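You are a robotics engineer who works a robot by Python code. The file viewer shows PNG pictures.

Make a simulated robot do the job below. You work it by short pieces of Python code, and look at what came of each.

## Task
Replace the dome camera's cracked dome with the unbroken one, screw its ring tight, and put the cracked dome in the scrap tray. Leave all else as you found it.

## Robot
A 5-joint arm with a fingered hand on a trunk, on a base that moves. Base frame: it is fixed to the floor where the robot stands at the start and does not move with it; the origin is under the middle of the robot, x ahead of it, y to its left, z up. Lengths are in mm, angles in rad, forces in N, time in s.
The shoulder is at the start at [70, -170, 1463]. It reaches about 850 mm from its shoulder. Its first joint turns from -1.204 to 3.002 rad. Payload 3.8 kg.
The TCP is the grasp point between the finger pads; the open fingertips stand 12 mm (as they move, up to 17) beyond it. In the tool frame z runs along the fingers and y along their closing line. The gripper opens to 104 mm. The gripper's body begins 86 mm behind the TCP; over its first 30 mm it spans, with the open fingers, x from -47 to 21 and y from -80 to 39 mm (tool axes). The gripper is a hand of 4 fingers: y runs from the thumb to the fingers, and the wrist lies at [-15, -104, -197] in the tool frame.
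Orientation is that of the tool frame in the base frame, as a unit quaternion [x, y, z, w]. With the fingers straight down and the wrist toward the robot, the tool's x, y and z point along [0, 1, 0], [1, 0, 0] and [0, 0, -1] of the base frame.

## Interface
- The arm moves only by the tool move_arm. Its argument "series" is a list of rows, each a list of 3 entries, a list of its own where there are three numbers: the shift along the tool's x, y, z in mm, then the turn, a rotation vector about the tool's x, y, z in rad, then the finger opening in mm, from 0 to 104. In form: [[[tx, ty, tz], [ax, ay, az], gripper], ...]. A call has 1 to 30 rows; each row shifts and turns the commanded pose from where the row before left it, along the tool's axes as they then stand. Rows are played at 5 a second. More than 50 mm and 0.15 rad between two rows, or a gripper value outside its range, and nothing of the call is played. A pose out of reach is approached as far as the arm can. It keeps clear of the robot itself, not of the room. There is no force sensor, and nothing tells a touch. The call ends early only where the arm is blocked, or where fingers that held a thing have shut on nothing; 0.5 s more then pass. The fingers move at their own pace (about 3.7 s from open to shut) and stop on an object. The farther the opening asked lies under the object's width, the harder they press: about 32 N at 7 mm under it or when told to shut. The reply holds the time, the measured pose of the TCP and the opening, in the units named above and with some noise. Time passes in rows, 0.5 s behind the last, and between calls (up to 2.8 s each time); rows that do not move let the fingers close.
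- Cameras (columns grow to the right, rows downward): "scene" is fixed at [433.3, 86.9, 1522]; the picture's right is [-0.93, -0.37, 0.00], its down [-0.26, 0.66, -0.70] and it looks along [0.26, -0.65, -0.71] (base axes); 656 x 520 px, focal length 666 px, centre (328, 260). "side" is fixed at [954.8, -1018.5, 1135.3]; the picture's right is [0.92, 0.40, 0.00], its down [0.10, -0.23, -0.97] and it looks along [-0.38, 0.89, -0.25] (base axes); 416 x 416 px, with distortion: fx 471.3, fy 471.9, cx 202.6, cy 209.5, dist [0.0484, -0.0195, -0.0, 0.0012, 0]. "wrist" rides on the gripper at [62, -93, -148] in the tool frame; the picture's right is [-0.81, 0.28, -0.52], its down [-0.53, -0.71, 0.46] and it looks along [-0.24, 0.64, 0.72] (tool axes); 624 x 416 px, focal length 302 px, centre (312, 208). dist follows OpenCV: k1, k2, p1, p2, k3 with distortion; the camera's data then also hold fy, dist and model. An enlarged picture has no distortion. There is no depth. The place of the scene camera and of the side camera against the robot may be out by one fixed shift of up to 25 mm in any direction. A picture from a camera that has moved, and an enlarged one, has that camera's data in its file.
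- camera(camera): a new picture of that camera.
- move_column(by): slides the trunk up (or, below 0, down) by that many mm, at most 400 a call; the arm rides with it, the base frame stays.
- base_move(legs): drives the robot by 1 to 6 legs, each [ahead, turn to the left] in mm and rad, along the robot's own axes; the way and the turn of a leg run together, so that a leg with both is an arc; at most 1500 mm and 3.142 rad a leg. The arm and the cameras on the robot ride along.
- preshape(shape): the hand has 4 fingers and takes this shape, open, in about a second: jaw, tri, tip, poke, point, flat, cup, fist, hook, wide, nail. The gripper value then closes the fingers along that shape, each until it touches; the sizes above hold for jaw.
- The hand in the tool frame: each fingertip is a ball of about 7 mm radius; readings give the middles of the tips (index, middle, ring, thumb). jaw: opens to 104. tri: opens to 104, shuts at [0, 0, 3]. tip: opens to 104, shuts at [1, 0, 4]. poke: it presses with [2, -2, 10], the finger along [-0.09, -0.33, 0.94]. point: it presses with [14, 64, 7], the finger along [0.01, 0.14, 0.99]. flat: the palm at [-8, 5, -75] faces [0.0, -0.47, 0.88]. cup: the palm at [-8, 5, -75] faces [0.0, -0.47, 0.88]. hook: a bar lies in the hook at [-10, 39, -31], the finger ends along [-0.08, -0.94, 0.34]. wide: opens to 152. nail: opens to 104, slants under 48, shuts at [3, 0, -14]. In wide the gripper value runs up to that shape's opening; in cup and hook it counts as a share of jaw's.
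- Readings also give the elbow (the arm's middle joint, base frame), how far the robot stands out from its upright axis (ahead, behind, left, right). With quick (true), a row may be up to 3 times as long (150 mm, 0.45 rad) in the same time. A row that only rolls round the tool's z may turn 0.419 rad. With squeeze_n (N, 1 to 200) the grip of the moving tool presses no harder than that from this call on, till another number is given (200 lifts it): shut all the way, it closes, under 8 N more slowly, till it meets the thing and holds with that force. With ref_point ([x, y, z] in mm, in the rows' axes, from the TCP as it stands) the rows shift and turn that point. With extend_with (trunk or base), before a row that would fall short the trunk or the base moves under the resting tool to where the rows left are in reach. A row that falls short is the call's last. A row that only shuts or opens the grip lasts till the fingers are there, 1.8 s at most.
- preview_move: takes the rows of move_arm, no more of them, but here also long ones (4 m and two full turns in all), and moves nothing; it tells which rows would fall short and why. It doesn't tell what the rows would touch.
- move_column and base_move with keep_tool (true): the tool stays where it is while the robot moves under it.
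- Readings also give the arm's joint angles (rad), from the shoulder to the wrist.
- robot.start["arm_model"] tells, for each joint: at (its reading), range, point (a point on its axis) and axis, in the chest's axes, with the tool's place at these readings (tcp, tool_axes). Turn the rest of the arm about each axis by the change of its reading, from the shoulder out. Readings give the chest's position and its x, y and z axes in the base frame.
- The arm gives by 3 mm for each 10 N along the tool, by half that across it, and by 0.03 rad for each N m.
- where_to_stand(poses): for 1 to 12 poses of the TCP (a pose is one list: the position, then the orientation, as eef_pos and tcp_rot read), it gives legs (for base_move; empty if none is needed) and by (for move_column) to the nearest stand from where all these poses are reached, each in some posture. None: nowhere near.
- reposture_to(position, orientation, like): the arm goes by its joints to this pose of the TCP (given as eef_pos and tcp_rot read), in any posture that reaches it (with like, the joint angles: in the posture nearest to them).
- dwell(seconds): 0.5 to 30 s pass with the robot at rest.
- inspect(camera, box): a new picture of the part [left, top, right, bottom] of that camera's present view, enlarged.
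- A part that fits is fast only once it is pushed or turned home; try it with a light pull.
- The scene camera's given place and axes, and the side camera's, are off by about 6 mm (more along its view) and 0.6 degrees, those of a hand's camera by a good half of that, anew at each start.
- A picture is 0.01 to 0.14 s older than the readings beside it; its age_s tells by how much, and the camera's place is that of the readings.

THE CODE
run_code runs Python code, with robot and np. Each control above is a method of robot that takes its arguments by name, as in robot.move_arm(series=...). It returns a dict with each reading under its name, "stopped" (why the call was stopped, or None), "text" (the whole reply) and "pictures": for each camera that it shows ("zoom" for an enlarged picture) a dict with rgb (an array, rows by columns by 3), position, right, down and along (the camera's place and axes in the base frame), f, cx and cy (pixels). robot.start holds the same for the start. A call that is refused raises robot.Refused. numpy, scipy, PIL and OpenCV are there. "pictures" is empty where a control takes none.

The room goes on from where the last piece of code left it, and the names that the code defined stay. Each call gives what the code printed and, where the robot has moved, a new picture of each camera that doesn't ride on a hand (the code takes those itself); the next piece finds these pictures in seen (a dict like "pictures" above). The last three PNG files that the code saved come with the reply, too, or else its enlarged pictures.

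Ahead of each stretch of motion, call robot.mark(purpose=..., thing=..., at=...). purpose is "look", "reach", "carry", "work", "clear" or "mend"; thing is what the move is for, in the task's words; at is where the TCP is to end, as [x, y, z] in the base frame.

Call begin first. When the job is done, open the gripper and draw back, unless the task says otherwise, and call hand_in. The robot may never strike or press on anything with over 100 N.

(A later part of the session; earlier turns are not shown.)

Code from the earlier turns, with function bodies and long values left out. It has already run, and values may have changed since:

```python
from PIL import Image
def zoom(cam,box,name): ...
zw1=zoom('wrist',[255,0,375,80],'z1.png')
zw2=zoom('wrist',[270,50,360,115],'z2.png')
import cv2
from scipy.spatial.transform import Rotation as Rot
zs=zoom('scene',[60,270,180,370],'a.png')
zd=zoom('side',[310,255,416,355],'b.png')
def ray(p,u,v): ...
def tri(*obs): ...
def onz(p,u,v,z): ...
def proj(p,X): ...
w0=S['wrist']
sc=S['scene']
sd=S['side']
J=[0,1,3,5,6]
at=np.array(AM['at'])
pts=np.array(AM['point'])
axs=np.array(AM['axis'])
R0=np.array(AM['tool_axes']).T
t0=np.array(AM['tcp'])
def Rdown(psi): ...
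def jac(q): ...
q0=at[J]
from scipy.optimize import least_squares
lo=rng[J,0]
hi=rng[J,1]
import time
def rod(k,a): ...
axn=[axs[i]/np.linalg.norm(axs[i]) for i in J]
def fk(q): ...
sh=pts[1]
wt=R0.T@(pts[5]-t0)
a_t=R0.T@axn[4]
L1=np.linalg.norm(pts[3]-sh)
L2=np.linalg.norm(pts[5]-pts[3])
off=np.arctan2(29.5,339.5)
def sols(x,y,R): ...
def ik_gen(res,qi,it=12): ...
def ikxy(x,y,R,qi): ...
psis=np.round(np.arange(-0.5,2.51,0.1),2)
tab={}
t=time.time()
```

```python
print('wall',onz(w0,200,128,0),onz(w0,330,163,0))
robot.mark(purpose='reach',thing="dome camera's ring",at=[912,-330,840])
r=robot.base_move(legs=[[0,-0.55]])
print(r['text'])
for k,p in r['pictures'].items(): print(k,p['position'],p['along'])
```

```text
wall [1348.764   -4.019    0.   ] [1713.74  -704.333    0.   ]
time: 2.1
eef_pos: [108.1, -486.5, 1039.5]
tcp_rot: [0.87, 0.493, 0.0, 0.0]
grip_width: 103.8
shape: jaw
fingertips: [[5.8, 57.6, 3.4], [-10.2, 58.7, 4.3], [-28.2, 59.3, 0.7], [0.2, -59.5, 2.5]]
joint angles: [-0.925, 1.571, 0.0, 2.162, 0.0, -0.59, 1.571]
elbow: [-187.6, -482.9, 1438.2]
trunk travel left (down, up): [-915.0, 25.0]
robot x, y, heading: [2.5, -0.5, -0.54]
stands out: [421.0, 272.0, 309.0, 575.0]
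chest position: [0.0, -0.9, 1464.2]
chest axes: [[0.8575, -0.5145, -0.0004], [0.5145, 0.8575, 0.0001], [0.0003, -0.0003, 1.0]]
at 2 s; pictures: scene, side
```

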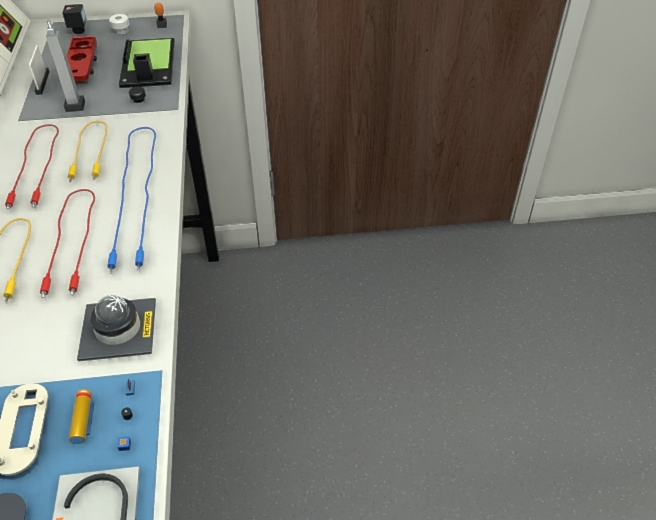

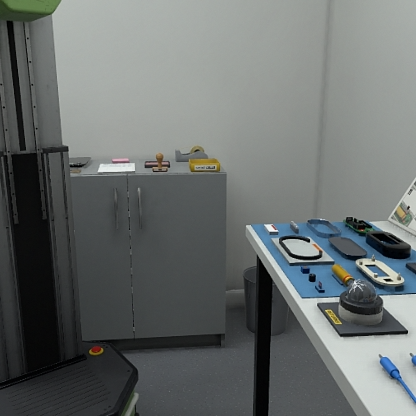

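```python
def scan(x,y,tx=0,ty=0,p0=1.0):
    T=Rot.from_rotvec([tx,ty,0]).as_matrix()
    s_=[s for s in sols(x,y,Rdown(p0)@T) if s[0]<-200]
    if not s_: return None
    i0=int(np.argmin(abs(psis-p0)))
    H=np.full(len(psis),np.nan);Q=np.zeros((len(psis),5))
    for seq in (range(i0,len(psis)),range(i0,-1,-1)):
        q=s_[0][1]
        for i in seq:
            q,z,e=ikxy(x,y,Rdown(psis[i])@T,q)
            if e>0.1 or np.any(q<lo+0.04) or np.any(q>hi-0.04):break
            H[i]=z;Q[i]=q
    return H,Q
tab2={};t=time.time()
for ty in (-0.2,-0.1,0,0.1,0.2):
    for x in range(240,441,20):
        for y in range(-380,-199,30):
            s_=scan(x,y,0,ty)
            if s_: tab2[x,y,ty]=s_
print(time.time()-t)
for n in (12,14,16,18):
  for ty in (-0.2,-0.1,0,0.1,0.2):
    best=[]
    for k,(H,Q) in tab2.items():
        if k[2]!=ty: continue
        b=[(np.ptp(H[i:i+n+1]),psis[i],H[i:i+n+1].mean()) for i in range(len(psis)-n) if not np.isnan(H[i:i+n+1]).any()]
        if b: best.append((round(float(min(b)[0]),1),k[:2],float(min(b)[1]),round(min(b)[2])))
    print(n/10,ty,sorted(best)[:5])
def rows_from(poses,p,R,g):
    rows=[]
    for i,(p2,R2) in enumerate(poses):
        gi=g[i] if hasattr(g,'__len__') else g
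        rows.append([list(map(float,R.T@(p2-p))),list(map(float,Rot.from_matrix(R.T@R2).as_rotvec())),float(gi)]);p,R=p2,R2
    return rows
H,Q=scan(305,-255);ok=~np.isnan(H);print(psis[ok],H[ok])
qs=[q0+(Q[11]-q0)*k/10 for k in range(1,11)]+list(Q[12:][ok[12:]])
rows=rows_from([fk(q)[:2] for q in qs],*fk(q0)[:2],104)
print(len(rows),robot.preview_move(series=rows)['text'])
```

```text
12.335142374038696
1.2 -0.2 [(7.0, (320, -230), 1.1, -365), (7.5, (300, -230), 1.1, -381), (8.2, (340, -290), 0.8, -397), (8.2, (340, -260), 1.0, -376), (9.2, (320, -260), 0.9, -391)]
1.2 -0.1 [(5.7, (300, -230), 1.0, -378), (6.5, (320, -260), 0.8, -389), (10.4, (340, -290), 0.6, -395), (10.5, (400, -260), 0.1, -323), (11.0, (280, -350), -0.1, -469)]
1.2 0 [(7.6, (280, -230), 0.7, -389), (9.2, (300, -260), 0.5, -401), (11.1, (400, -350), -0.3, -383), (11.2, (320, -260), 0.5, -388), (11.2, (400, -320), -0.2, -368)]
1.2 0.1 [(11.9, (280, -290), -0.1, -435), (12.4, (400, -320), -0.4, -369), (13.1, (300, -290), 0.1, -422), (13.2, (300, -260), 0.3, -401), (13.5, (280, -230), 0.5, -388)]
1.2 0.2 [(12.5, (280, -260), -0.1, -415), (14.1, (300, -320), -0.5, -444), (14.2, (400, -290), -0.5, -349), (15.0, (260, -230), 0.2, -402), (15.9, (280, -290), -0.3, -439)]
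1.4 -0.2 [(8.6, (340, -260), 0.9, -376), (11.1, (320, -230), 1.0, -365), (12.5, (360, -290), 0.7, -380), (14.1, (340, -230), 1.0, -346), (14.2, (360, -260), 0.8, -357)]
1.4 -0.1 [(11.0, (320, -230), 0.9, -362), (11.2, (340, -260), 0.7, -373), (12.5, (340, -290), 0.5, -394), (13.9, (400, -320), -0.1, -366), (15.2, (360, -290), 0.5, -378)]
1.4 0 [(11.5, (300, -230), 0.7, -375), (11.7, (320, -260), 0.5, -387), (12.2, (320, -290), 0.3, -407), (15.5, (340, -290), 0.3, -393), (16.6, (340, -320), 0.1, -410)]
1.4 0.1 [(14.5, (300, -260), 0.2, -399), (14.7, (280, -230), 0.5, -387), (18.4, (320, -290), 0.1, -406), (18.5, (380, -350), -0.5, -395), (19.0, (320, -260), 0.2, -385)]
1.4 0.2 [(17.6, (280, -260), -0.1, -414), (20.0, (300, -290), -0.3, -421), (21.2, (300, -320), -0.5, -442), (21.7, (300, -260), -0.1, -400), (23.6, (320, -290), -0.2, -407)]
1.6 -0.2 [(14.2, (360, -260), 0.8, -357), (17.4, (360, -290), 0.6, -379), (19.0, (380, -290), 0.6, -361), (19.7, (380, -320), 0.5, -379), (20.0, (400, -320), -0.0, -362)]
1.6 -0.1 [(14.5, (340, -260), 0.6, -373), (15.2, (360, -290), 0.5, -378), (16.8, (360, -320), 0.3, -395), (18.4, (360, -260), 0.5, -354), (21.0, (360, -350), 0.1, -408)]
1.6 0 [(15.5, (320, -260), 0.4, -386), (15.5, (340, -290), 0.3, -392), (17.5, (340, -260), 0.4, -370), (19.4, (380, -320), -0.3, -379), (20.3, (380, -290), -0.2, -360)]
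1.6 0.1 [(19.3, (320, -290), -0.0, -405), (20.0, (320, -260), 0.2, -384), (22.3, (300, -260), 0.1, -398), (23.5, (320, -320), -0.2, -422), (23.9, (340, -290), -0.0, -390)]
1.6 0.2 [(24.2, (300, -290), -0.3, -420), (24.3, (300, -260), -0.1, -398), (26.4, (280, -230), 0.3, -384), (27.7, (300, -320), -0.5, -440), (28.8, (320, -290), -0.2, -404)]
1.8 -0.2 [(19.9, (380, -320), 0.4, -378), (21.0, (380, -290), 0.5, -360), (23.9, (380, -260), 0.6, -335), (24.1, (380, -350), 0.2, -391), (24.5, (400, -320), -0.0, -361)]
1.8 -0.1 [(18.4, (360, -260), 0.5, -354), (22.6, (380, -320), 0.1, -377), (22.9, (380, -290), 0.2, -358), (23.8, (380, -350), -0.2, -392), (23.9, (360, -290), 0.3, -376)]
1.8 0 [(17.5, (340, -260), 0.4, -370), (21.6, (360, -290), 0.2, -375), (22.5, (360, -320), -0.0, -392), (26.0, (380, -320), -0.3, -377), (26.5, (360, -350), -0.2, -406)]
1.8 0.1 [(23.9, (320, -260), 0.1, -383), (24.0, (340, -290), -0.0, -389), (26.2, (340, -320), -0.2, -406), (27.8, (340, -260), 0.1, -366), (31.0, (360, -320), -0.3, -390)]
1.8 0.2 [(25.6, (300, -260), -0.1, -396), (31.5, (320, -290), -0.3, -402), (32.3, (320, -260), -0.0, -380), (35.9, (340, -290), -0.3, -386), (37.5, (340, -320), -0.4, -404)]
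[0.4 0.5 0.6 0.7 0.8 0.9 1.  1.1 1.2 1.3 1.4 1.5 1.6 1.7 1.8 1.9] [-380.986 -387.32  -391.94  -395.122 -397.098 -398.068 -398.208 -397.678 -396.64  -395.251 -393.68  -392.105 -390.722 -389.745 -389.409 -389.974]
23 every row is in reach
fingertips at the last pose, as now bent (base frame): [[137.0, -318.0, 1070.0], [154.0, -320.0, 1069.0], [170.0, -324.0, 1073.0], [118.0, -433.0, 1071.0]]
at 2 s; pictures: scene, side
```

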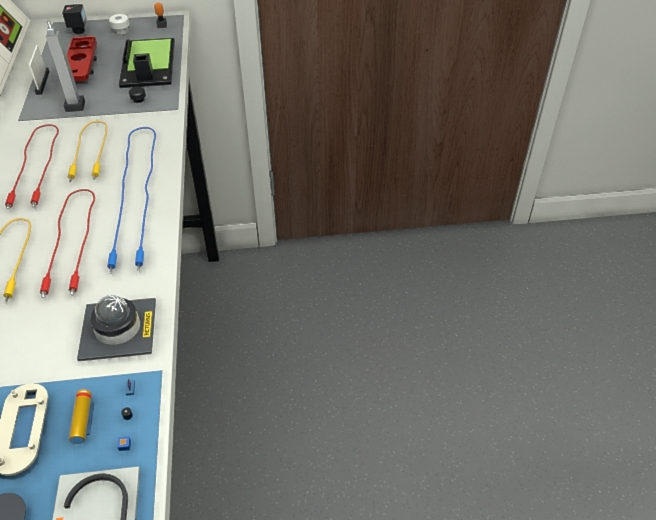

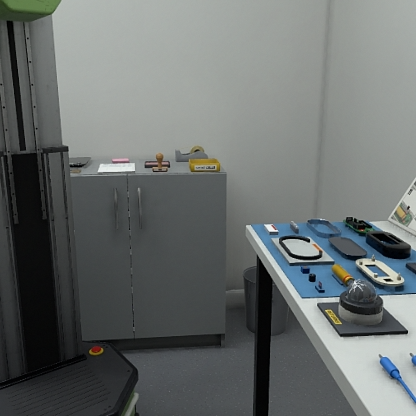

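```python
def wpic(name='w.png'):
    r=robot.camera(camera='wrist');p=r['pictures']['wrist'];p['r']={k:v for k,v in r.items() if k!='pictures'}
    if name: Image.fromarray(p['rgb']).save(name)
    return p
w1=wpic();print(w1['r'])
print(proj(w1,[954.8,-1018.5,1135.3]))
b=onz(sc,74,104,805);print('post',b,[ (z,proj(sc,[b[0],b[1],z])) for z in (950,1000,1050)])
print('monitor',onz(w0,390,55,800),onz(w0,414,68,800))
def drive(p,legs):
    x,y,h=p
    for s,t in legs:
        c=s*np.sinc(t/2/np.pi);x+=c*np.cos(h+t/2);y+=c*np.sin(h+t/2);h+=t
    return np.array([x,y,h])
P=r['robot x, y, heading']
tg=np.array([915,-329])-rod([0,0,1],1.45)[:2,:2]@[310,-260];print(tg)
s_=least_squares(lambda v:drive(P,[[200,v[0]],[v[1],0]])[:2]-tg,[-.2,600]);print(s_.x)
```

```text
{'stopped': None, 'text': 'taken', 'taken': ''}
[[447.431 -73.915]]
post [1312.923 -782.417  805.   ] [(950, array([[52.124, 34.291]])), (1000, array([[43.679,  7.367]])), (1050, array([[ 34.701, -21.257]]))]
monitor [1418.591 -498.142  800.   ] [1482.527 -611.293  800.   ]
[ 619.539 -605.41 ]
[ -0.266 666.038]
at 2 s; pictures: w.png
```

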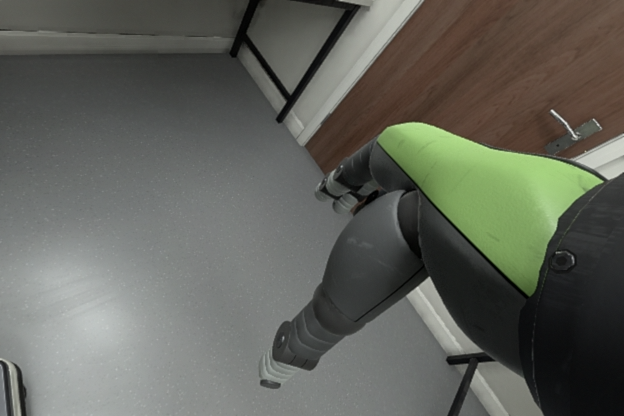

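```python
print('other table',onz(w1,450,360,200),onz(w1,460,410,200))
ST={}
def keep(r,show=True):
    global ST
    ST={k:v for k,v in r.items() if k!='pictures'}
    if show:
        print({k:ST.get(k) for k in ('time','stopped','eef_pos','tcp_rot','grip_width','fingertips','joint angles','robot x, y, heading','chest position')})
    return r
robot.mark(purpose='reach',thing="dome camera's ring",at=[915,-329,840])
r=keep(robot.base_move(legs=[[200,-0.266],[666,0],[0,1.96]]))
w2=wpic()
```

```text
other table [  -74.757 -1715.129   200.   ] [ -258.242 -1669.287   200.   ]
{'time': 11.6, 'stopped': None, 'eef_pos': [1063.1, -382.8, 1041.2], 'tcp_rot': [0.166, 0.986, 0.0, 0.0], 'grip_width': 103.8, 'fingertips': [[5.8, 57.6, 3.4], [-10.2, 58.7, 4.3], [-28.2, 59.3, 0.7], [0.2, -59.5, 2.5]], 'joint angles': [-0.925, 1.571, 0.0, 2.162, 0.0, -0.592, 1.571], 'robot x, y, heading': [609.9, -588.9, 1.244], 'chest position': [611.1, -589.8, 1462.3]}
at 12 s; pictures: scene, side, w.png
```

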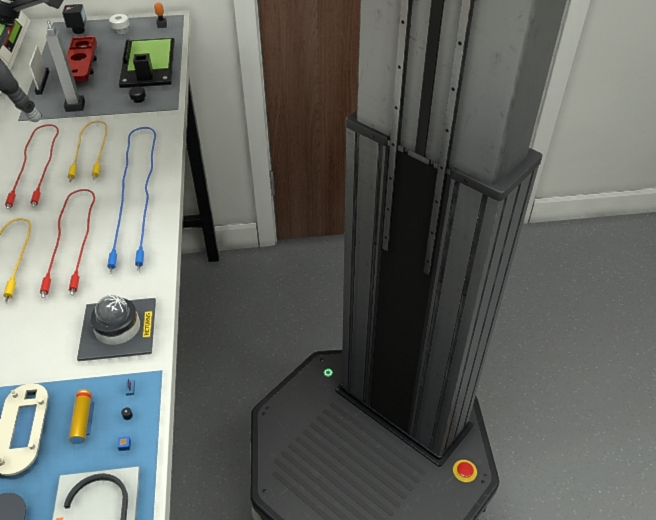

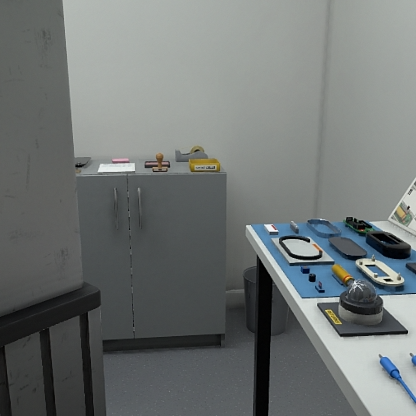

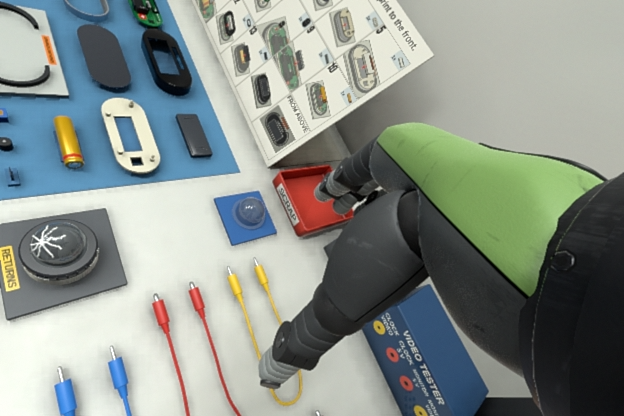

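```python
w2c=zoom('wrist',[0,200,150,325],'z1.png')
w2s=zoom('wrist',[200,183,302,251],'z2.png')
w2t=zoom('wrist',[250,145,400,245],'z3.png')
print({a:b for a,b in w2.items() if a not in('rgb','r')})
print(ST['text'])
```

```text
{'position': array([ 973.9, -450.5, 1188. ]), 'right': array([ 0.857, -0.005,  0.516]), 'down': array([ 0.27 , -0.848, -0.456]), 'along': array([ 0.44 ,  0.53 , -0.725]), 'f': 302.3, 'cx': 312.0, 'cy': 208.0, 'age_s': 0.072}
time: 11.6
eef_pos: [1063.1, -382.8, 1041.2]
tcp_rot: [0.166, 0.986, 0.0, 0.0]
grip_width: 103.8
shape: jaw
fingertips: [[5.8, 57.6, 3.4], [-10.2, 58.7, 4.3], [-28.2, 59.3, 0.7], [0.2, -59.5, 2.5]]
joint angles: [-0.925, 1.571, 0.0, 2.162, 0.0, -0.592, 1.571]
elbow: [1120.7, -673.5, 1438.4]
trunk travel left (down, up): [-915.0, 25.0]
robot x, y, heading: [609.9, -588.9, 1.244]
stands out: [420.0, 272.0, 309.0, 575.0]
chest position: [611.1, -589.8, 1462.3]
chest axes: [[0.3274, 0.9449, -0.0001], [-0.9449, 0.3274, 0.0001], [0.0002, 0.0001, 1.0]]
at 12 s; pictures: z1.png, z2.png, z3.png
```

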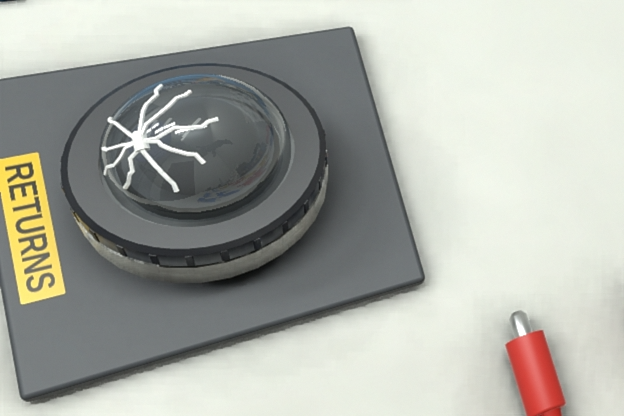

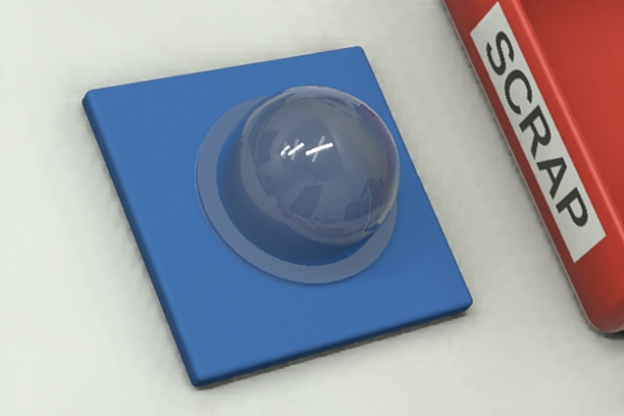

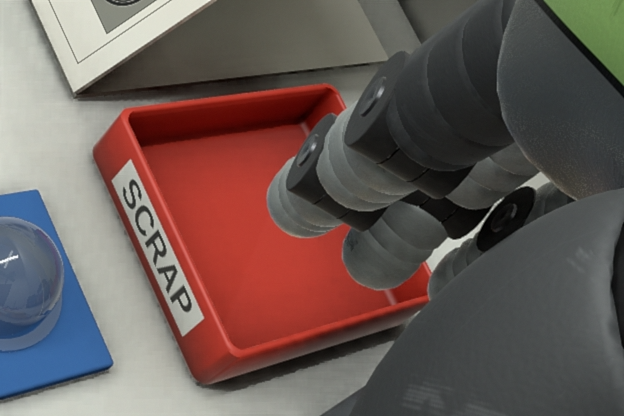

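```python
def corr(p,c):
    M=np.array([p['right'],p['down'],p['along']],float).T
    U,_,V=np.linalg.svd(M);M=U@V
    M2=M@Rot.from_rotvec(c[3:]).as_matrix()
    o=dict(p);o['position']=np.array(p['position'])+M@c[:3];o['right'],o['down'],o['along']=M2.T
    return o
OBS=[]
def ob(cam,p,**k):
    for n,uv in k.items(): OBS.append((cam,p,n,uv))
ob('scene',zs,A=(495,429),B=(513,145),C=(152,177),D=(104,465),K=(316,155))
ob('side',zd,A=(28,201),B=(120,322),C=(383,308),K=(179,123))
ob('wrist',zw2,A=(203,291),B=(432,369),D=(174,99),K=(395,149))
ob('wrist',w2c,B=(22,397),C=(424,279),D=(352,26),K=(139,141))
ob('wrist',zw1,E=(166,74),F=(181,171),G=(314,231))
ob('wrist',w2s,E=(362,44),F=(85,91),G=(198,384),H=(474,303))
CAL={k:np.zeros(6) for k in('wrist','scene','side')}
def BA(extra=None):
    names=sorted({o[2] for o in OBS})
    names=[n for n in names if sum(o[2]==n for o in OBS)>1]
    X0=[tri(*[(p,*uv) for c,p,m,uv in OBS if m==n])[0] for n in names]
    def un(v): return dict(zip(('wrist','scene','side'),v[:18].reshape(3,6))),dict(zip(names,v[18:].reshape(-1,3)))
    def f(v):
        C,X=un(v);r=[]
        for c,p,n,uv in OBS:
            if n in X:
                d=np.linalg.norm(X[n]-p['position'])
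                r+=list((proj(corr(p,C[c]),X[n])[0]-uv)*d/p['f']/(0.3+0.0005*d))
        r+=list(C['wrist']/[3,3,3,.005,.005,.005])+list(C['scene']/[12,12,14,.009,.009,.009])+list(C['side']/[12,12,14,.009,.009,.009])
        if extra: r+=list(extra(C,X))
        return np.array(r)
    s=least_squares(f,np.r_[np.zeros(18),np.ravel(X0)],x_scale='jac')
    cov=np.sqrt(np.diag(np.linalg.inv(s.jac.T@s.jac)))
    print('cost',2*s.cost,len(s.fun),'sd',cov[:6],cov[18:21])
    return un(s.x)
CAL,PT=BA(lambda C,X:[(X[a][2]-X[b][2])/0.3 for a,b in('AB','BC','CD','EF','FG')])
print(CAL);print(PT)
print('plate centre',np.mean([PT[k] for k in 'ABCD'],0),'pad centre',(PT['E']+PT['G'])/2)
```

```text
cost 15.380557546357375 69 sd [2.442 2.811 2.587 0.002 0.003 0.003] [1.895 2.097 3.652]
{'wrist': array([ 2.023,  0.595,  0.155, -0.008, -0.001, -0.001]), 'scene': array([-1.558,  7.789,  3.642, -0.003, -0.001,  0.   ]), 'side': array([-0.038,  0.483, 12.469,  0.001, -0.004,  0.003])}
{'A': array([ 840.517, -309.742,  805.379]), 'B': array([ 887.698, -393.427,  805.467]), 'C': array([ 971.054, -347.961,  805.535]), 'D': array([ 925.246, -264.635,  805.605]), 'E': array([1109.663, -173.693,  804.775]), 'F': array([1042.895, -210.417,  804.638]), 'G': array([1079.826, -277.023,  804.712]), 'K': array([ 897.54 , -336.737,  858.209])}
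plate centre [ 906.129 -328.941  805.497] pad centre [1094.745 -225.358  804.743]
at 12 s; pictures: none, as the robot has not moved
```

```python
def circ(c,r,n=120):
    a=np.linspace(0,2*np.pi,n);return np.array(c)+np.c_[r*np.cos(a),r*np.sin(a),0*a]
def fitc(p,uvs,z):
    P=np.array([onz(p,u,v,z) for u,v in uvs])[:,:2]
    s=least_squares(lambda v:np.linalg.norm(P-v[:2],axis=1)-v[2],np.r_[P.mean(0),20])
    return s.x,np.abs(s.fun).max()
def over(p,cam,curves,name,sc_=2,crop=None):
    im=cv2.resize(np.ascontiguousarray(p['rgb']),None,fx=sc_,fy=sc_,interpolation=cv2.INTER_CUBIC)
    pc=corr(p,CAL[cam]);cols=[(255,0,0),(0,255,0),(0,200,255),(255,0,255),(255,160,0),(255,255,0)]
    for i,c in enumerate(curves):
        for u,v in proj(pc,c)*sc_:
            cv2.circle(im,(int(round(u)),int(round(v))),1,cols[i%6],-1)
    Image.fromarray(im).save(name)
W=lambda p:corr(p,CAL['wrist']);SC=lambda p:corr(p,CAL['scene']);SD=lambda p:corr(p,CAL['side'])
for z in (834,837,840):
    print(z,fitc(W(w2c),[(67,172),(80,125),(130,82),(220,65),(290,90),(320,140),(300,195),(240,238),(170,249),(100,230)],z),
      fitc(SC(zs),[(177,250),(200,290),(260,310),(330,295),(385,255),(406,205),(385,160)],z))
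zd2=zoom('side',[326,268,396,338],'b.png');zs2=zoom('scene',[62,277,171,363],'b.png')
c=np.array([911.5,-326])
cs=[circ([*c,837],30,60),circ([*c,826],31,60),circ([*c,805.5],31,60),circ([*c,844],20,60),circ([*c,864],1,6)]
over(zd2,'side',cs,'z1.png');over(zs2,'scene',cs,'z2.png');over(w2c,'wrist',cs,'z3.png')
print('spare',fitc(W(w2s),[(195,165),(205,130),(240,103),(200,200),(240,255),(290,280),(330,284),(370,268),(395,225)],806.5))
```

```text
834 (array([ 906.158, -328.902,   28.285]), np.float64(0.4609341811466017)) (array([ 907.693, -330.966,   28.482]), np.float64(0.21901715238292496))
837 (array([ 906.748, -329.934,   28.046]), np.float64(0.4570352315933697)) (array([ 905.602, -329.108,   28.357]), np.float64(0.21805082146668653))
840 (array([ 907.337, -330.966,   27.806]), np.float64(0.45313628214622526)) (array([ 903.51 , -327.249,   28.231]), np.float64(0.2170844905198095))
spare (array([1096.969, -221.348,   25.906]), np.float64(0.4179975304537322))
at 12 s; pictures: z1.png, z2.png, z3.png
```

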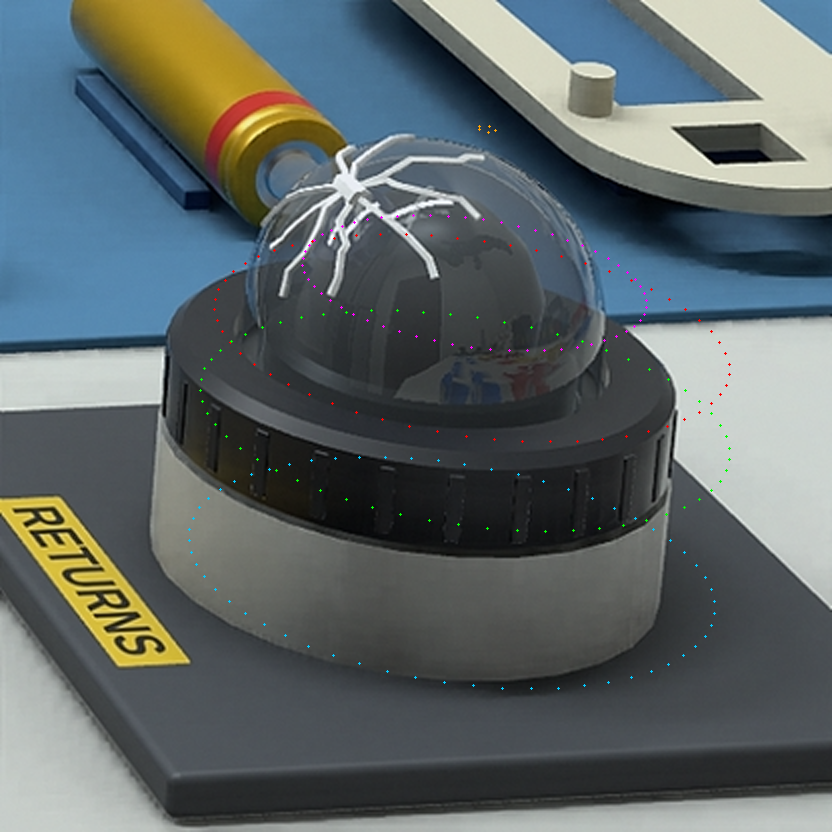

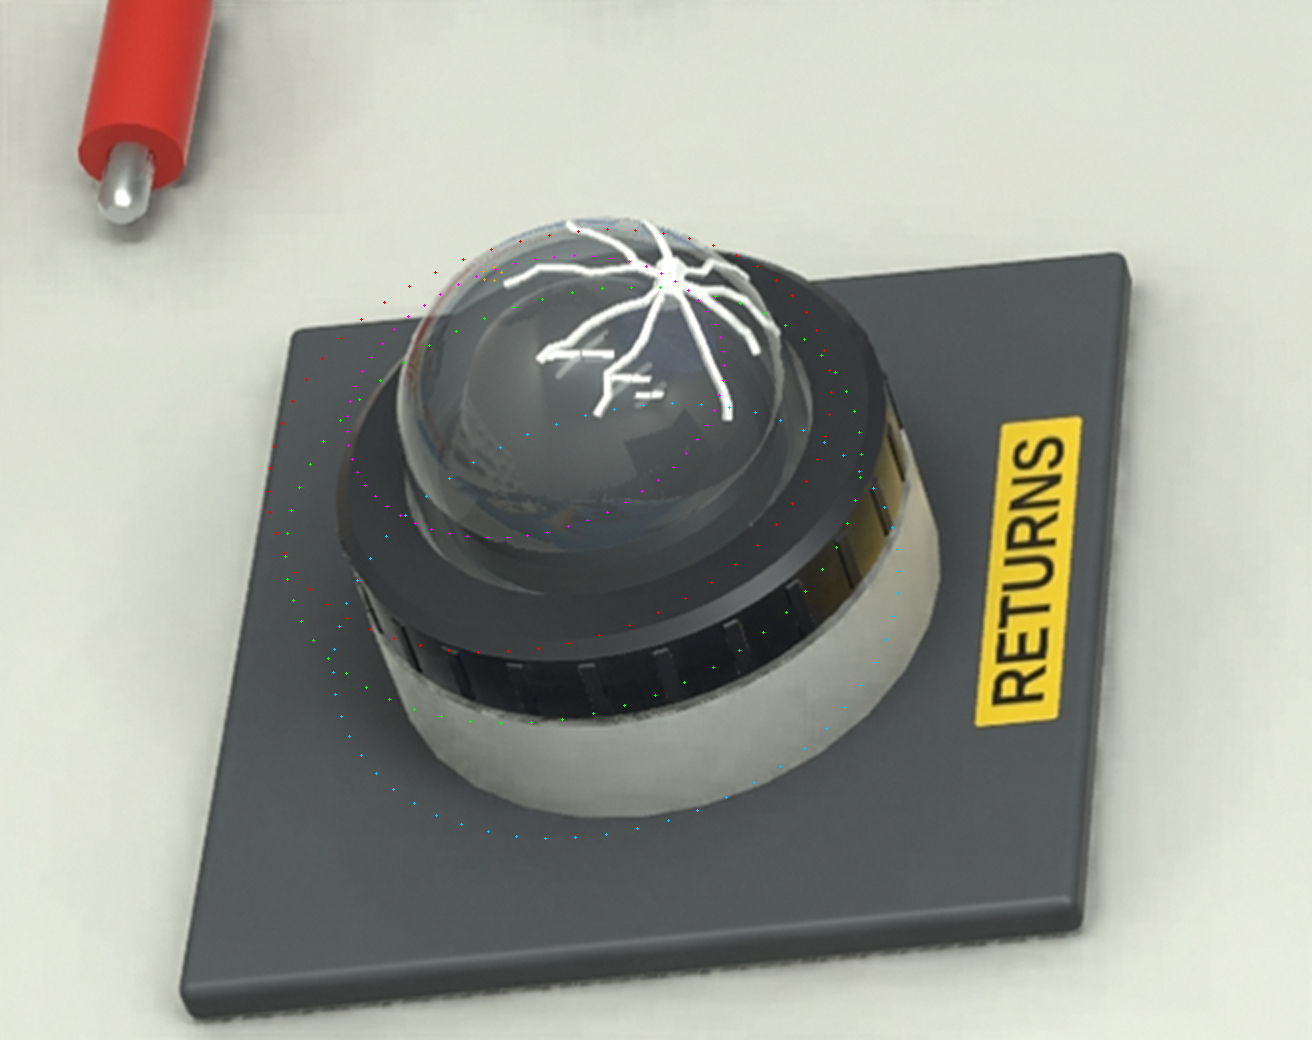

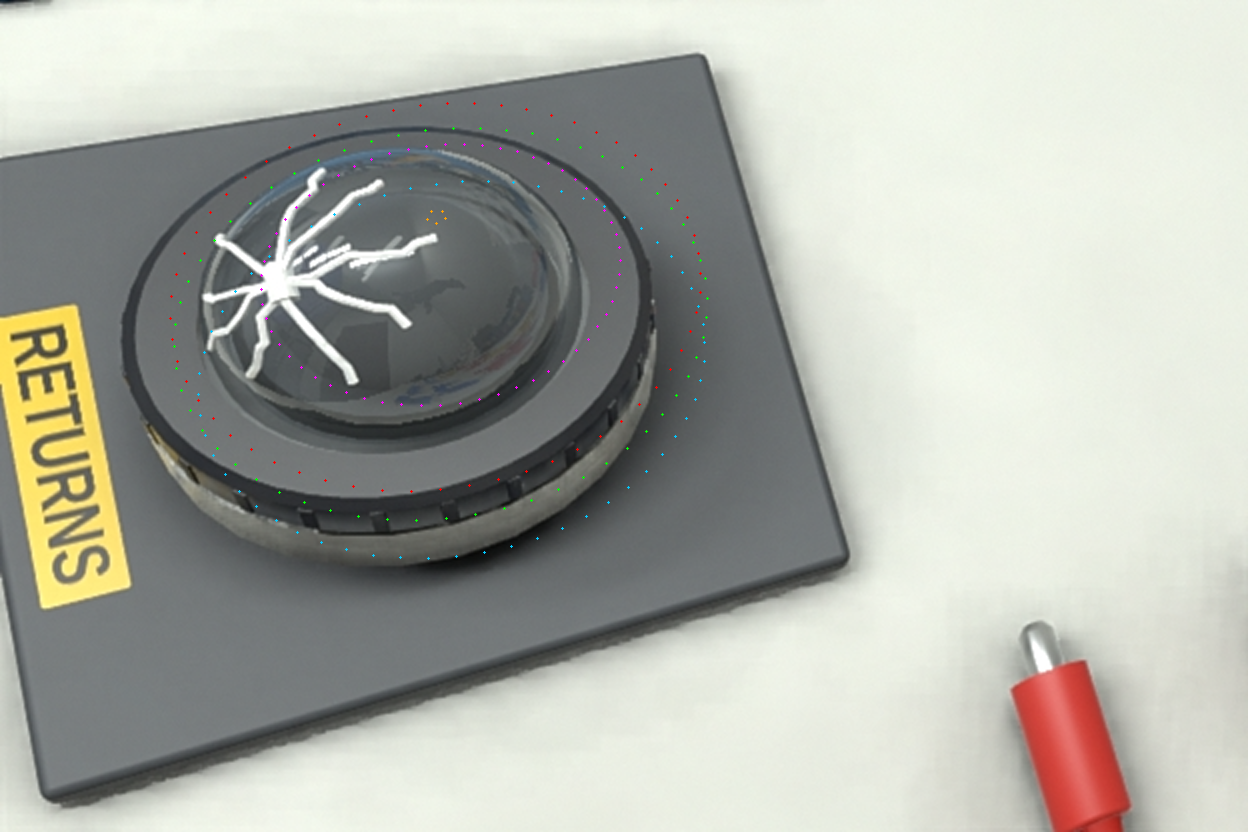

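```python
for b in (-0.64,-0.66,-0.68,-0.70,-0.72):
    H,Q=scan(393.6*np.cos(b),393.6*np.sin(b));ok=~np.isnan(H);print(b,psis[ok][[0,-1]],np.round(H[ok]))
robot.mark(purpose='reach',thing="dome camera's ring",at=[906,-329,832])
r=keep(robot.base_move(legs=[[0,0.16]]))
w3=wpic()
w3s=zoom('wrist',[215,200,365,300],'z2.png')
r=keep(robot.preshape(shape='tri'));print(r['text'])
w4=wpic('w4.png')
```

```text
-0.64 [0.6 2.1] [-364. -369. -372. -374. -374. -374. -373. -371. -369. -367. -365. -362. -360. -359. -359. -361.]
-0.66 [0.5 2.1] [-368. -374. -378. -381. -383. -383. -383. -382. -380. -379. -377. -375. -373. -372. -371. -372. -374.]
-0.68 [0.5 2. ] [-378. -384. -387. -390. -391. -392. -391. -390. -389. -387. -386. -384. -383. -382. -382. -383.]
-0.7 [0.4 1.8] [-382. -388. -393. -396. -398. -399. -400. -399. -398. -397. -395. -394. -393. -392. -391.]
-0.72 [0.3 1.7] [-385. -392. -398. -402. -405. -406. -407. -407. -407. -406. -404. -403. -402. -401. -400.]
{'time': 13.0, 'stopped': None, 'eef_pos': [1024.6, -312.9, 1040.8], 'tcp_rot': [0.086, 0.996, 0.0, 0.001], 'grip_width': 103.8, 'fingertips': [[5.8, 57.6, 3.4], [-10.2, 58.7, 4.3], [-28.2, 59.3, 0.7], [0.2, -59.5, 2.5]], 'joint angles': [-0.925, 1.571, 0.0, 2.164, 0.0, -0.595, 1.571], 'robot x, y, heading': [609.5, -587.9, 1.399], 'chest position': [610.9, -589.6, 1463.2]}
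{'time': 13.9, 'stopped': None, 'eef_pos': [1023.8, -313.3, 1041.5], 'tcp_rot': [0.086, 0.996, 0.001, 0.0], 'grip_width': 102.3, 'fingertips': [[8.2, 58.1, 3.2], [-9.5, 59.4, 3.5], [-24.9, -6.3, -51.2], [0.0, -59.9, 2.1]], 'joint angles': [-0.925, 1.571, 0.0, 2.164, 0.0, -0.595, 1.571], 'robot x, y, heading': [609.5, -587.9, 1.399], 'chest position': [611.3, -590.7, 1463.0]}
time: 13.9
eef_pos: [1023.8, -313.3, 1041.5]
tcp_rot: [0.086, 0.996, 0.001, 0.0]
grip_width: 102.3
shape: tri
fingertips: [[8.2, 58.1, 3.2], [-9.5, 59.4, 3.5], [-24.9, -6.3, -51.2], [0.0, -59.9, 2.1]]
joint angles: [-0.925, 1.571, 0.0, 2.164, 0.0, -0.595, 1.571]
elbow: [1128.7, -589.5, 1436.2]
trunk travel left (down, up): [-915.0, 25.0]
robot x, y, heading: [609.5, -587.9, 1.399]
stands out: [419.0, 272.0, 309.0, 576.0]
chest position: [611.3, -590.7, 1463.0]
chest axes: [[0.1701, 0.9854, 0.0001], [-0.9854, 0.1701, 0.0004], [0.0003, -0.0002, 1.0]]
at 14 s; pictures: scene, side, w.png, z2.png, w4.png
```

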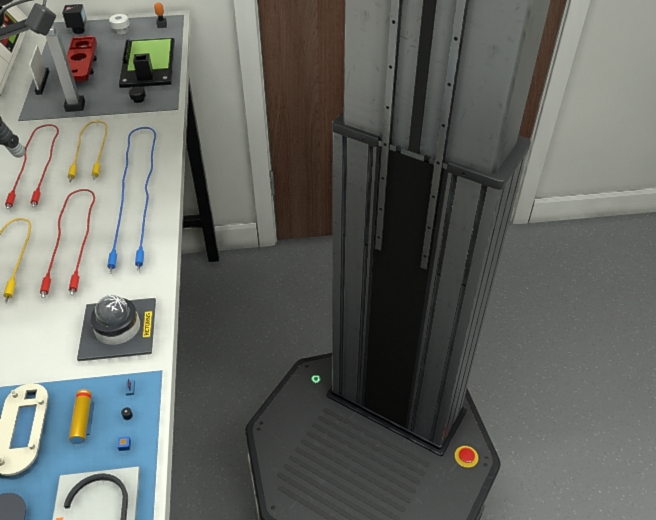

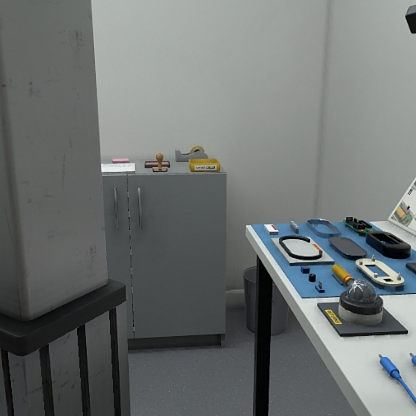

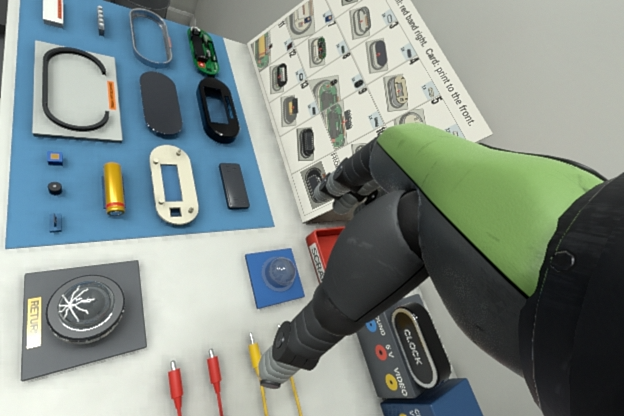

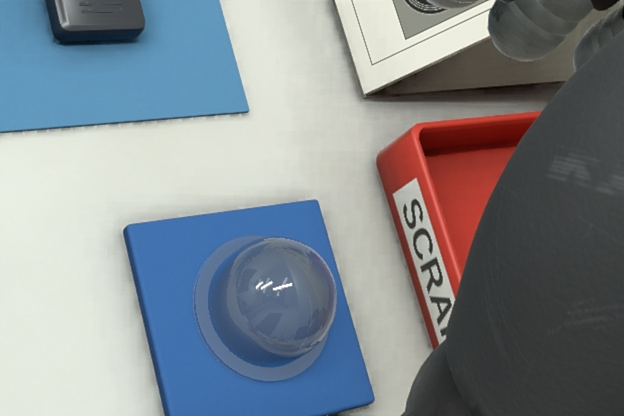

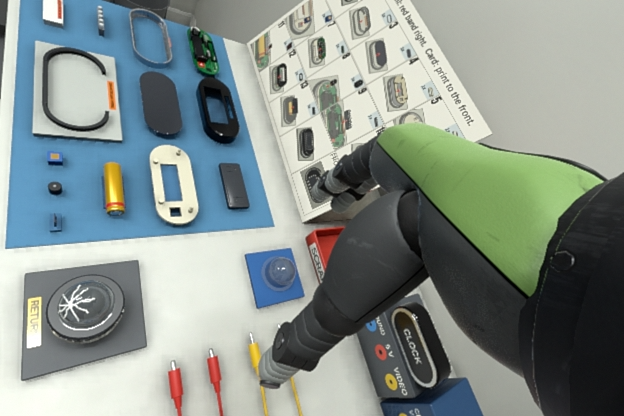

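```python
w4c=zoom('wrist',[0,255,190,385],'z1.png')
w4s=zoom('wrist',[225,240,330,310],'z2.png')
CH=[np.array([611.1,-589.8]),np.array([610.9,-589.6]),np.array([611.3,-590.7])]
chxy=np.mean(CH,0);HD=1.3995;chz=1463.0
RB=rod([0,0,1],HD)
def c2w(p,R=None):
    P=RB@p+np.r_[chxy,chz]
    return P if R is None else (P,RB@R)
def w2c_(P): return RB.T@(np.array(P,float)-np.r_[chxy,chz])
def qnow(): return np.array(ST['joint angles'])[J]
rs=np.random.RandomState(0)
def cmdpose(n=6):
    ft=np.array(ST['fingertips']);A=[];B=[]
    for i in range(n):
        d=rs.uniform(-3,3,3);d[i//2%3]+=1000*(-1)**i
        r=robot.preview_move(series=[[list(d),[0,0,0],float(min(104,ST['grip_width']))]])
        A+=list(ft+d);B+=r['fingertips at the last pose, as now bent (base frame)']
    A=np.array(A);B=np.array(B)
    R=Rot.align_vectors(B-B.mean(0),A-A.mean(0))[0].as_matrix()
    return B.mean(0)-R@A.mean(0),R
t=time.time();P,R=cmdpose();print(time.time()-t)
Pm,Rm=c2w(*fk(qnow())[:2]);print(P,Pm,Rot.from_matrix(R@Rm.T).as_rotvec())
print(w4['position'],w3['position'],P+R@[62,-93,-148])
print(w2c_([906.4,-329.5,832]))
```

```text
3.3744726181030273
[1023.813 -313.876 1040.627] [1024.803 -312.772 1041.261] [-0.     0.001  0.001]
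[ 947.  -394.4 1188.4] [ 946.6 -393.9 1187.5] [ 946.708 -394.84  1188.602]
[ 307.057 -246.568 -631.   ]
at 14 s; pictures: scene, side, z1.png, z2.png
```

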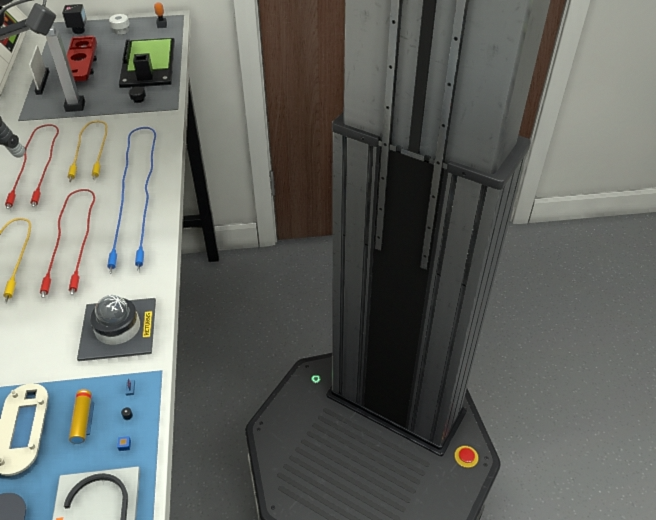

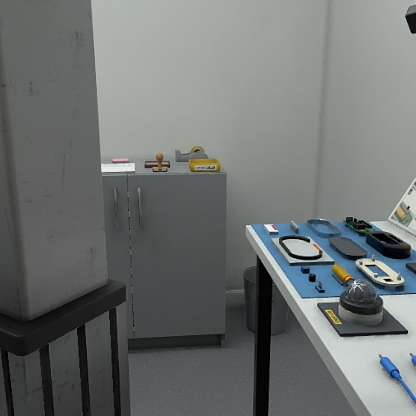

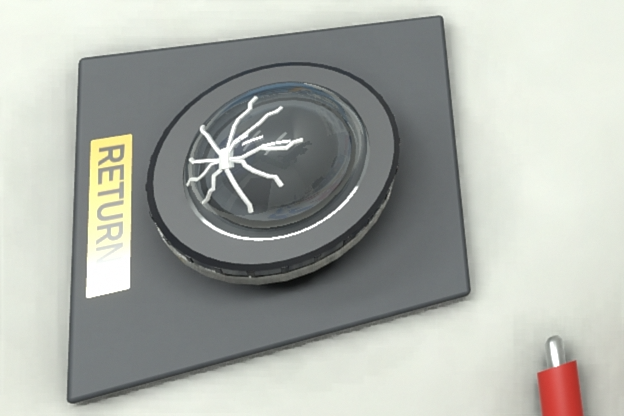

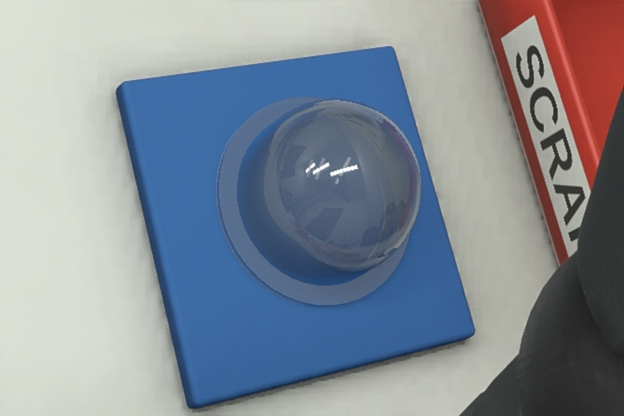

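```python
ob('wrist',w4c,A=(80,58),B=(68,400),C=(470,291),D=(442,15),K=(226,159))
ob('wrist',w4s,E=(394,45),F=(119,83),G=(192,406),H=(476,333))
CMD=fk(qnow())[:2]      # commanded pose, chest frame
def play(qs,g,sq=None,show=True,dry=False):
    global CMD
    poses=[fk(q)[:2] if len(q)==5 else q for q in qs]
    rows=rows_from(poses,*CMD,g)
    pv=robot.preview_move(series=rows)
    if 'would fall short' in pv: raise RuntimeError(pv['text'])
    if dry: return rows
    kw={} if sq is None else {'squeeze_n':sq}
    r=keep(robot.move_arm(series=rows,**kw),show)
    CMD=poses[-1]
    p,R,_=fk(qnow())
    print('  lag',RB@(p-CMD[0]),RB@Rot.from_matrix(R@CMD[1].T).as_rotvec(),'grip',r['grip_width'],'stopped',r['stopped'])
    if r['stopped']: print(r['text'])
    return r
def column(by,show=True):
    global chz
    r=keep(robot.move_column(by=float(by)),show);chz+=by
    print('  chz',chz,r['chest position'][2],r['trunk travel left (down, up)'],'tcp',c2w(fk(qnow())[0]),r['stopped'])
    return r
def qat(P,psi,qi=None):
    p=w2c_(P)
    if qi is None: qi=[s for s in sols(p[0],p[1],Rdown(psi)) if s[0]<-150][-1][1]
    q,z,e=ikxy(p[0],p[1],Rdown(psi),qi);assert e<0.01 and np.all(q>lo) and np.all(q<hi),(q,e)
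    return q
def ease(n): 
    t=np.arange(1,n+1)/n;return 0.5*t+0.5*(0.5-0.5*np.cos(np.pi*t))
C0=np.array([906.4,-329.5,832])
qa=qat(C0,0.55);print(qa,fk(qa)[0])
qn=qnow()
robot.mark(purpose='reach',thing="dome camera's ring",at=[906,-329,832])
r=play([qn+(qa-qn)*s for s in ease(6)],[98,94,90,86,82,82])
r=column(888-c2w(fk(qa)[0])[2])
w5=wpic()
s5=zoom('scene',[30,220,200,370],'z1.png');d5=zoom('side',[305,225,416,336],'z2.png')
```

```text
[-0.951  1.715  2.421 -0.526  1.267] [ 307.057 -246.568 -379.613]
{'time': 15.6, 'stopped': None, 'eef_pos': [906.5, -329.9, 1082.7], 'tcp_rot': [-0.188, 0.982, 0.001, -0.002], 'grip_width': 83.6, 'fingertips': [[8.2, 47.4, 3.7], [-7.9, 48.3, 4.2], [-25.2, -7.8, -56.0], [0.2, -48.3, 2.9]], 'joint angles': [-0.951, 1.712, 0.0, 2.419, 0.0, -0.522, 1.265], 'robot x, y, heading': [609.5, -587.9, 1.399], 'chest position': [611.2, -590.8, 1463.4]}
  lag [-0.162  0.104 -0.139] [0.001 0.002 0.001] grip 83.6 stopped None
{'time': 18.4, 'stopped': None, 'eef_pos': [905.8, -329.0, 888.5], 'tcp_rot': [-0.188, 0.982, 0.0, 0.0], 'grip_width': 83.7, 'fingertips': [[8.2, 47.4, 3.7], [-7.9, 48.3, 4.2], [-24.9, -7.1, -55.6], [0.0, -48.5, 3.1]], 'joint angles': [-0.949, 1.717, 0.0, 2.423, 0.0, -0.529, 1.272], 'robot x, y, heading': [609.5, -587.9, 1.399], 'chest position': [609.3, -591.5, 1266.9]}
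  chz 1267.6128603462848 1266.9 [-720.0, 220.0] tcp [ 906.027 -328.682  889.055] None
at 18 s; pictures: scene, side, w.png, z1.png, z2.png
```

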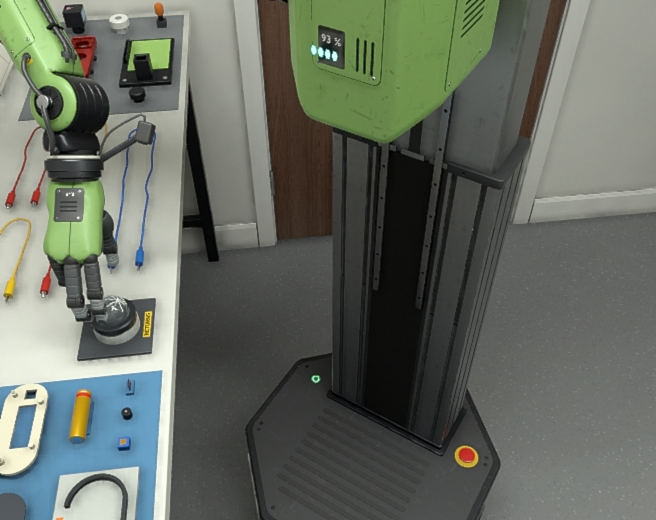

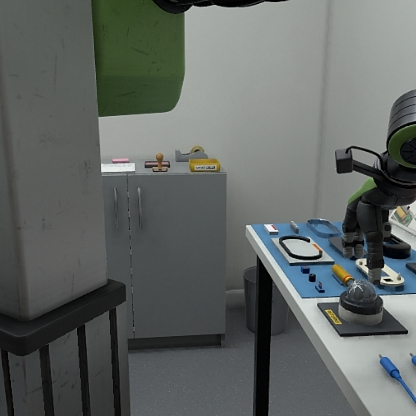

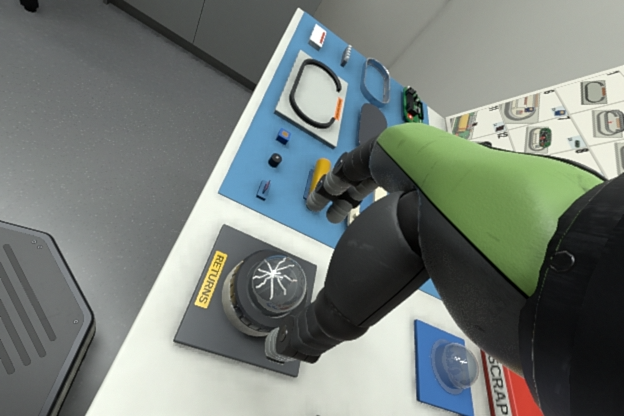

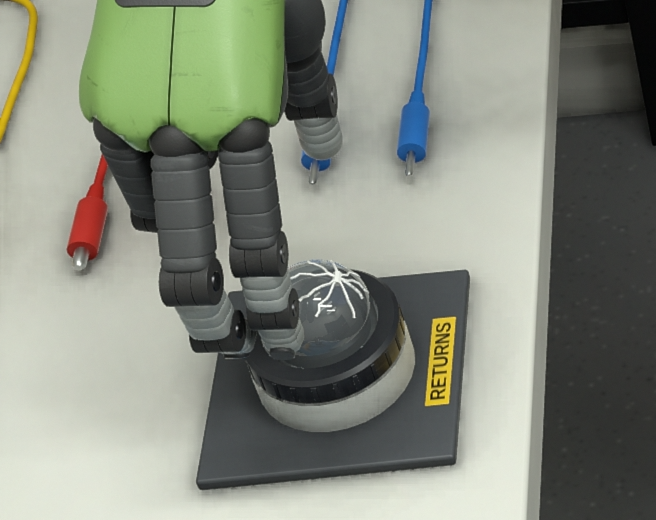

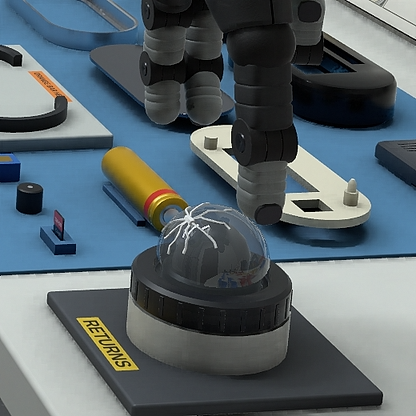

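```python
def toolw(): return c2w(*fk(qnow())[:2])
def tipsw():
    P,R=toolw();return P+np.array(ST['fingertips'])@R.T
def ball(p,c,r=7,n=40):
    d=c-p['position'];d=d/np.linalg.norm(d);a=np.cross(d,[0,0,1.]);a/=np.linalg.norm(a);b=np.cross(d,a)
    t=np.linspace(0,2*np.pi,n)[:,None];return np.r_[c+r*(np.cos(t)*a+np.sin(t)*b),[c]]
T5=tipsw();print(T5)
s5=zoom('scene',[50,245,170,340],'b.png');d5=zoom('side',[330,232,400,302],'b.png');w5c=zoom('wrist',[160,175,470,382],'b.png')
for p,c,n in ((s5,'scene','z1.png'),(d5,'side','z2.png'),(w5c,'wrist','z3.png')):
    over(p,c,[ball(p,T5[i]) for i in (0,1,3)]+[circ([906.4,-329.5,836],28.2,60)],n)
    print(c,proj(corr(p,CAL[c]),T5[[0,1,3]])*2)
P,R=toolw();print(w5c['position'],P+R@[62,-93,-148])
```

```text
[[ 880.967 -287.616  885.415]
 [ 895.608 -280.857  884.917]
 [ 931.815 -326.195  944.648]
 [ 923.864 -373.779  885.893]]
scene [[558.972 790.009]
 [413.501 799.093]
 [680.084 169.899]]
side [[228.836 256.858]
 [352.64  259.023]
 [529.517 541.046]]
wrist [[624.746 105.188]
 [697.266 151.09 ]
 [475.219 673.518]]
[ 882.5 -437.9 1036.5] [ 882.634 -438.148 1036.93 ]
at 18 s; pictures: z1.png, z2.png, z3.png
```

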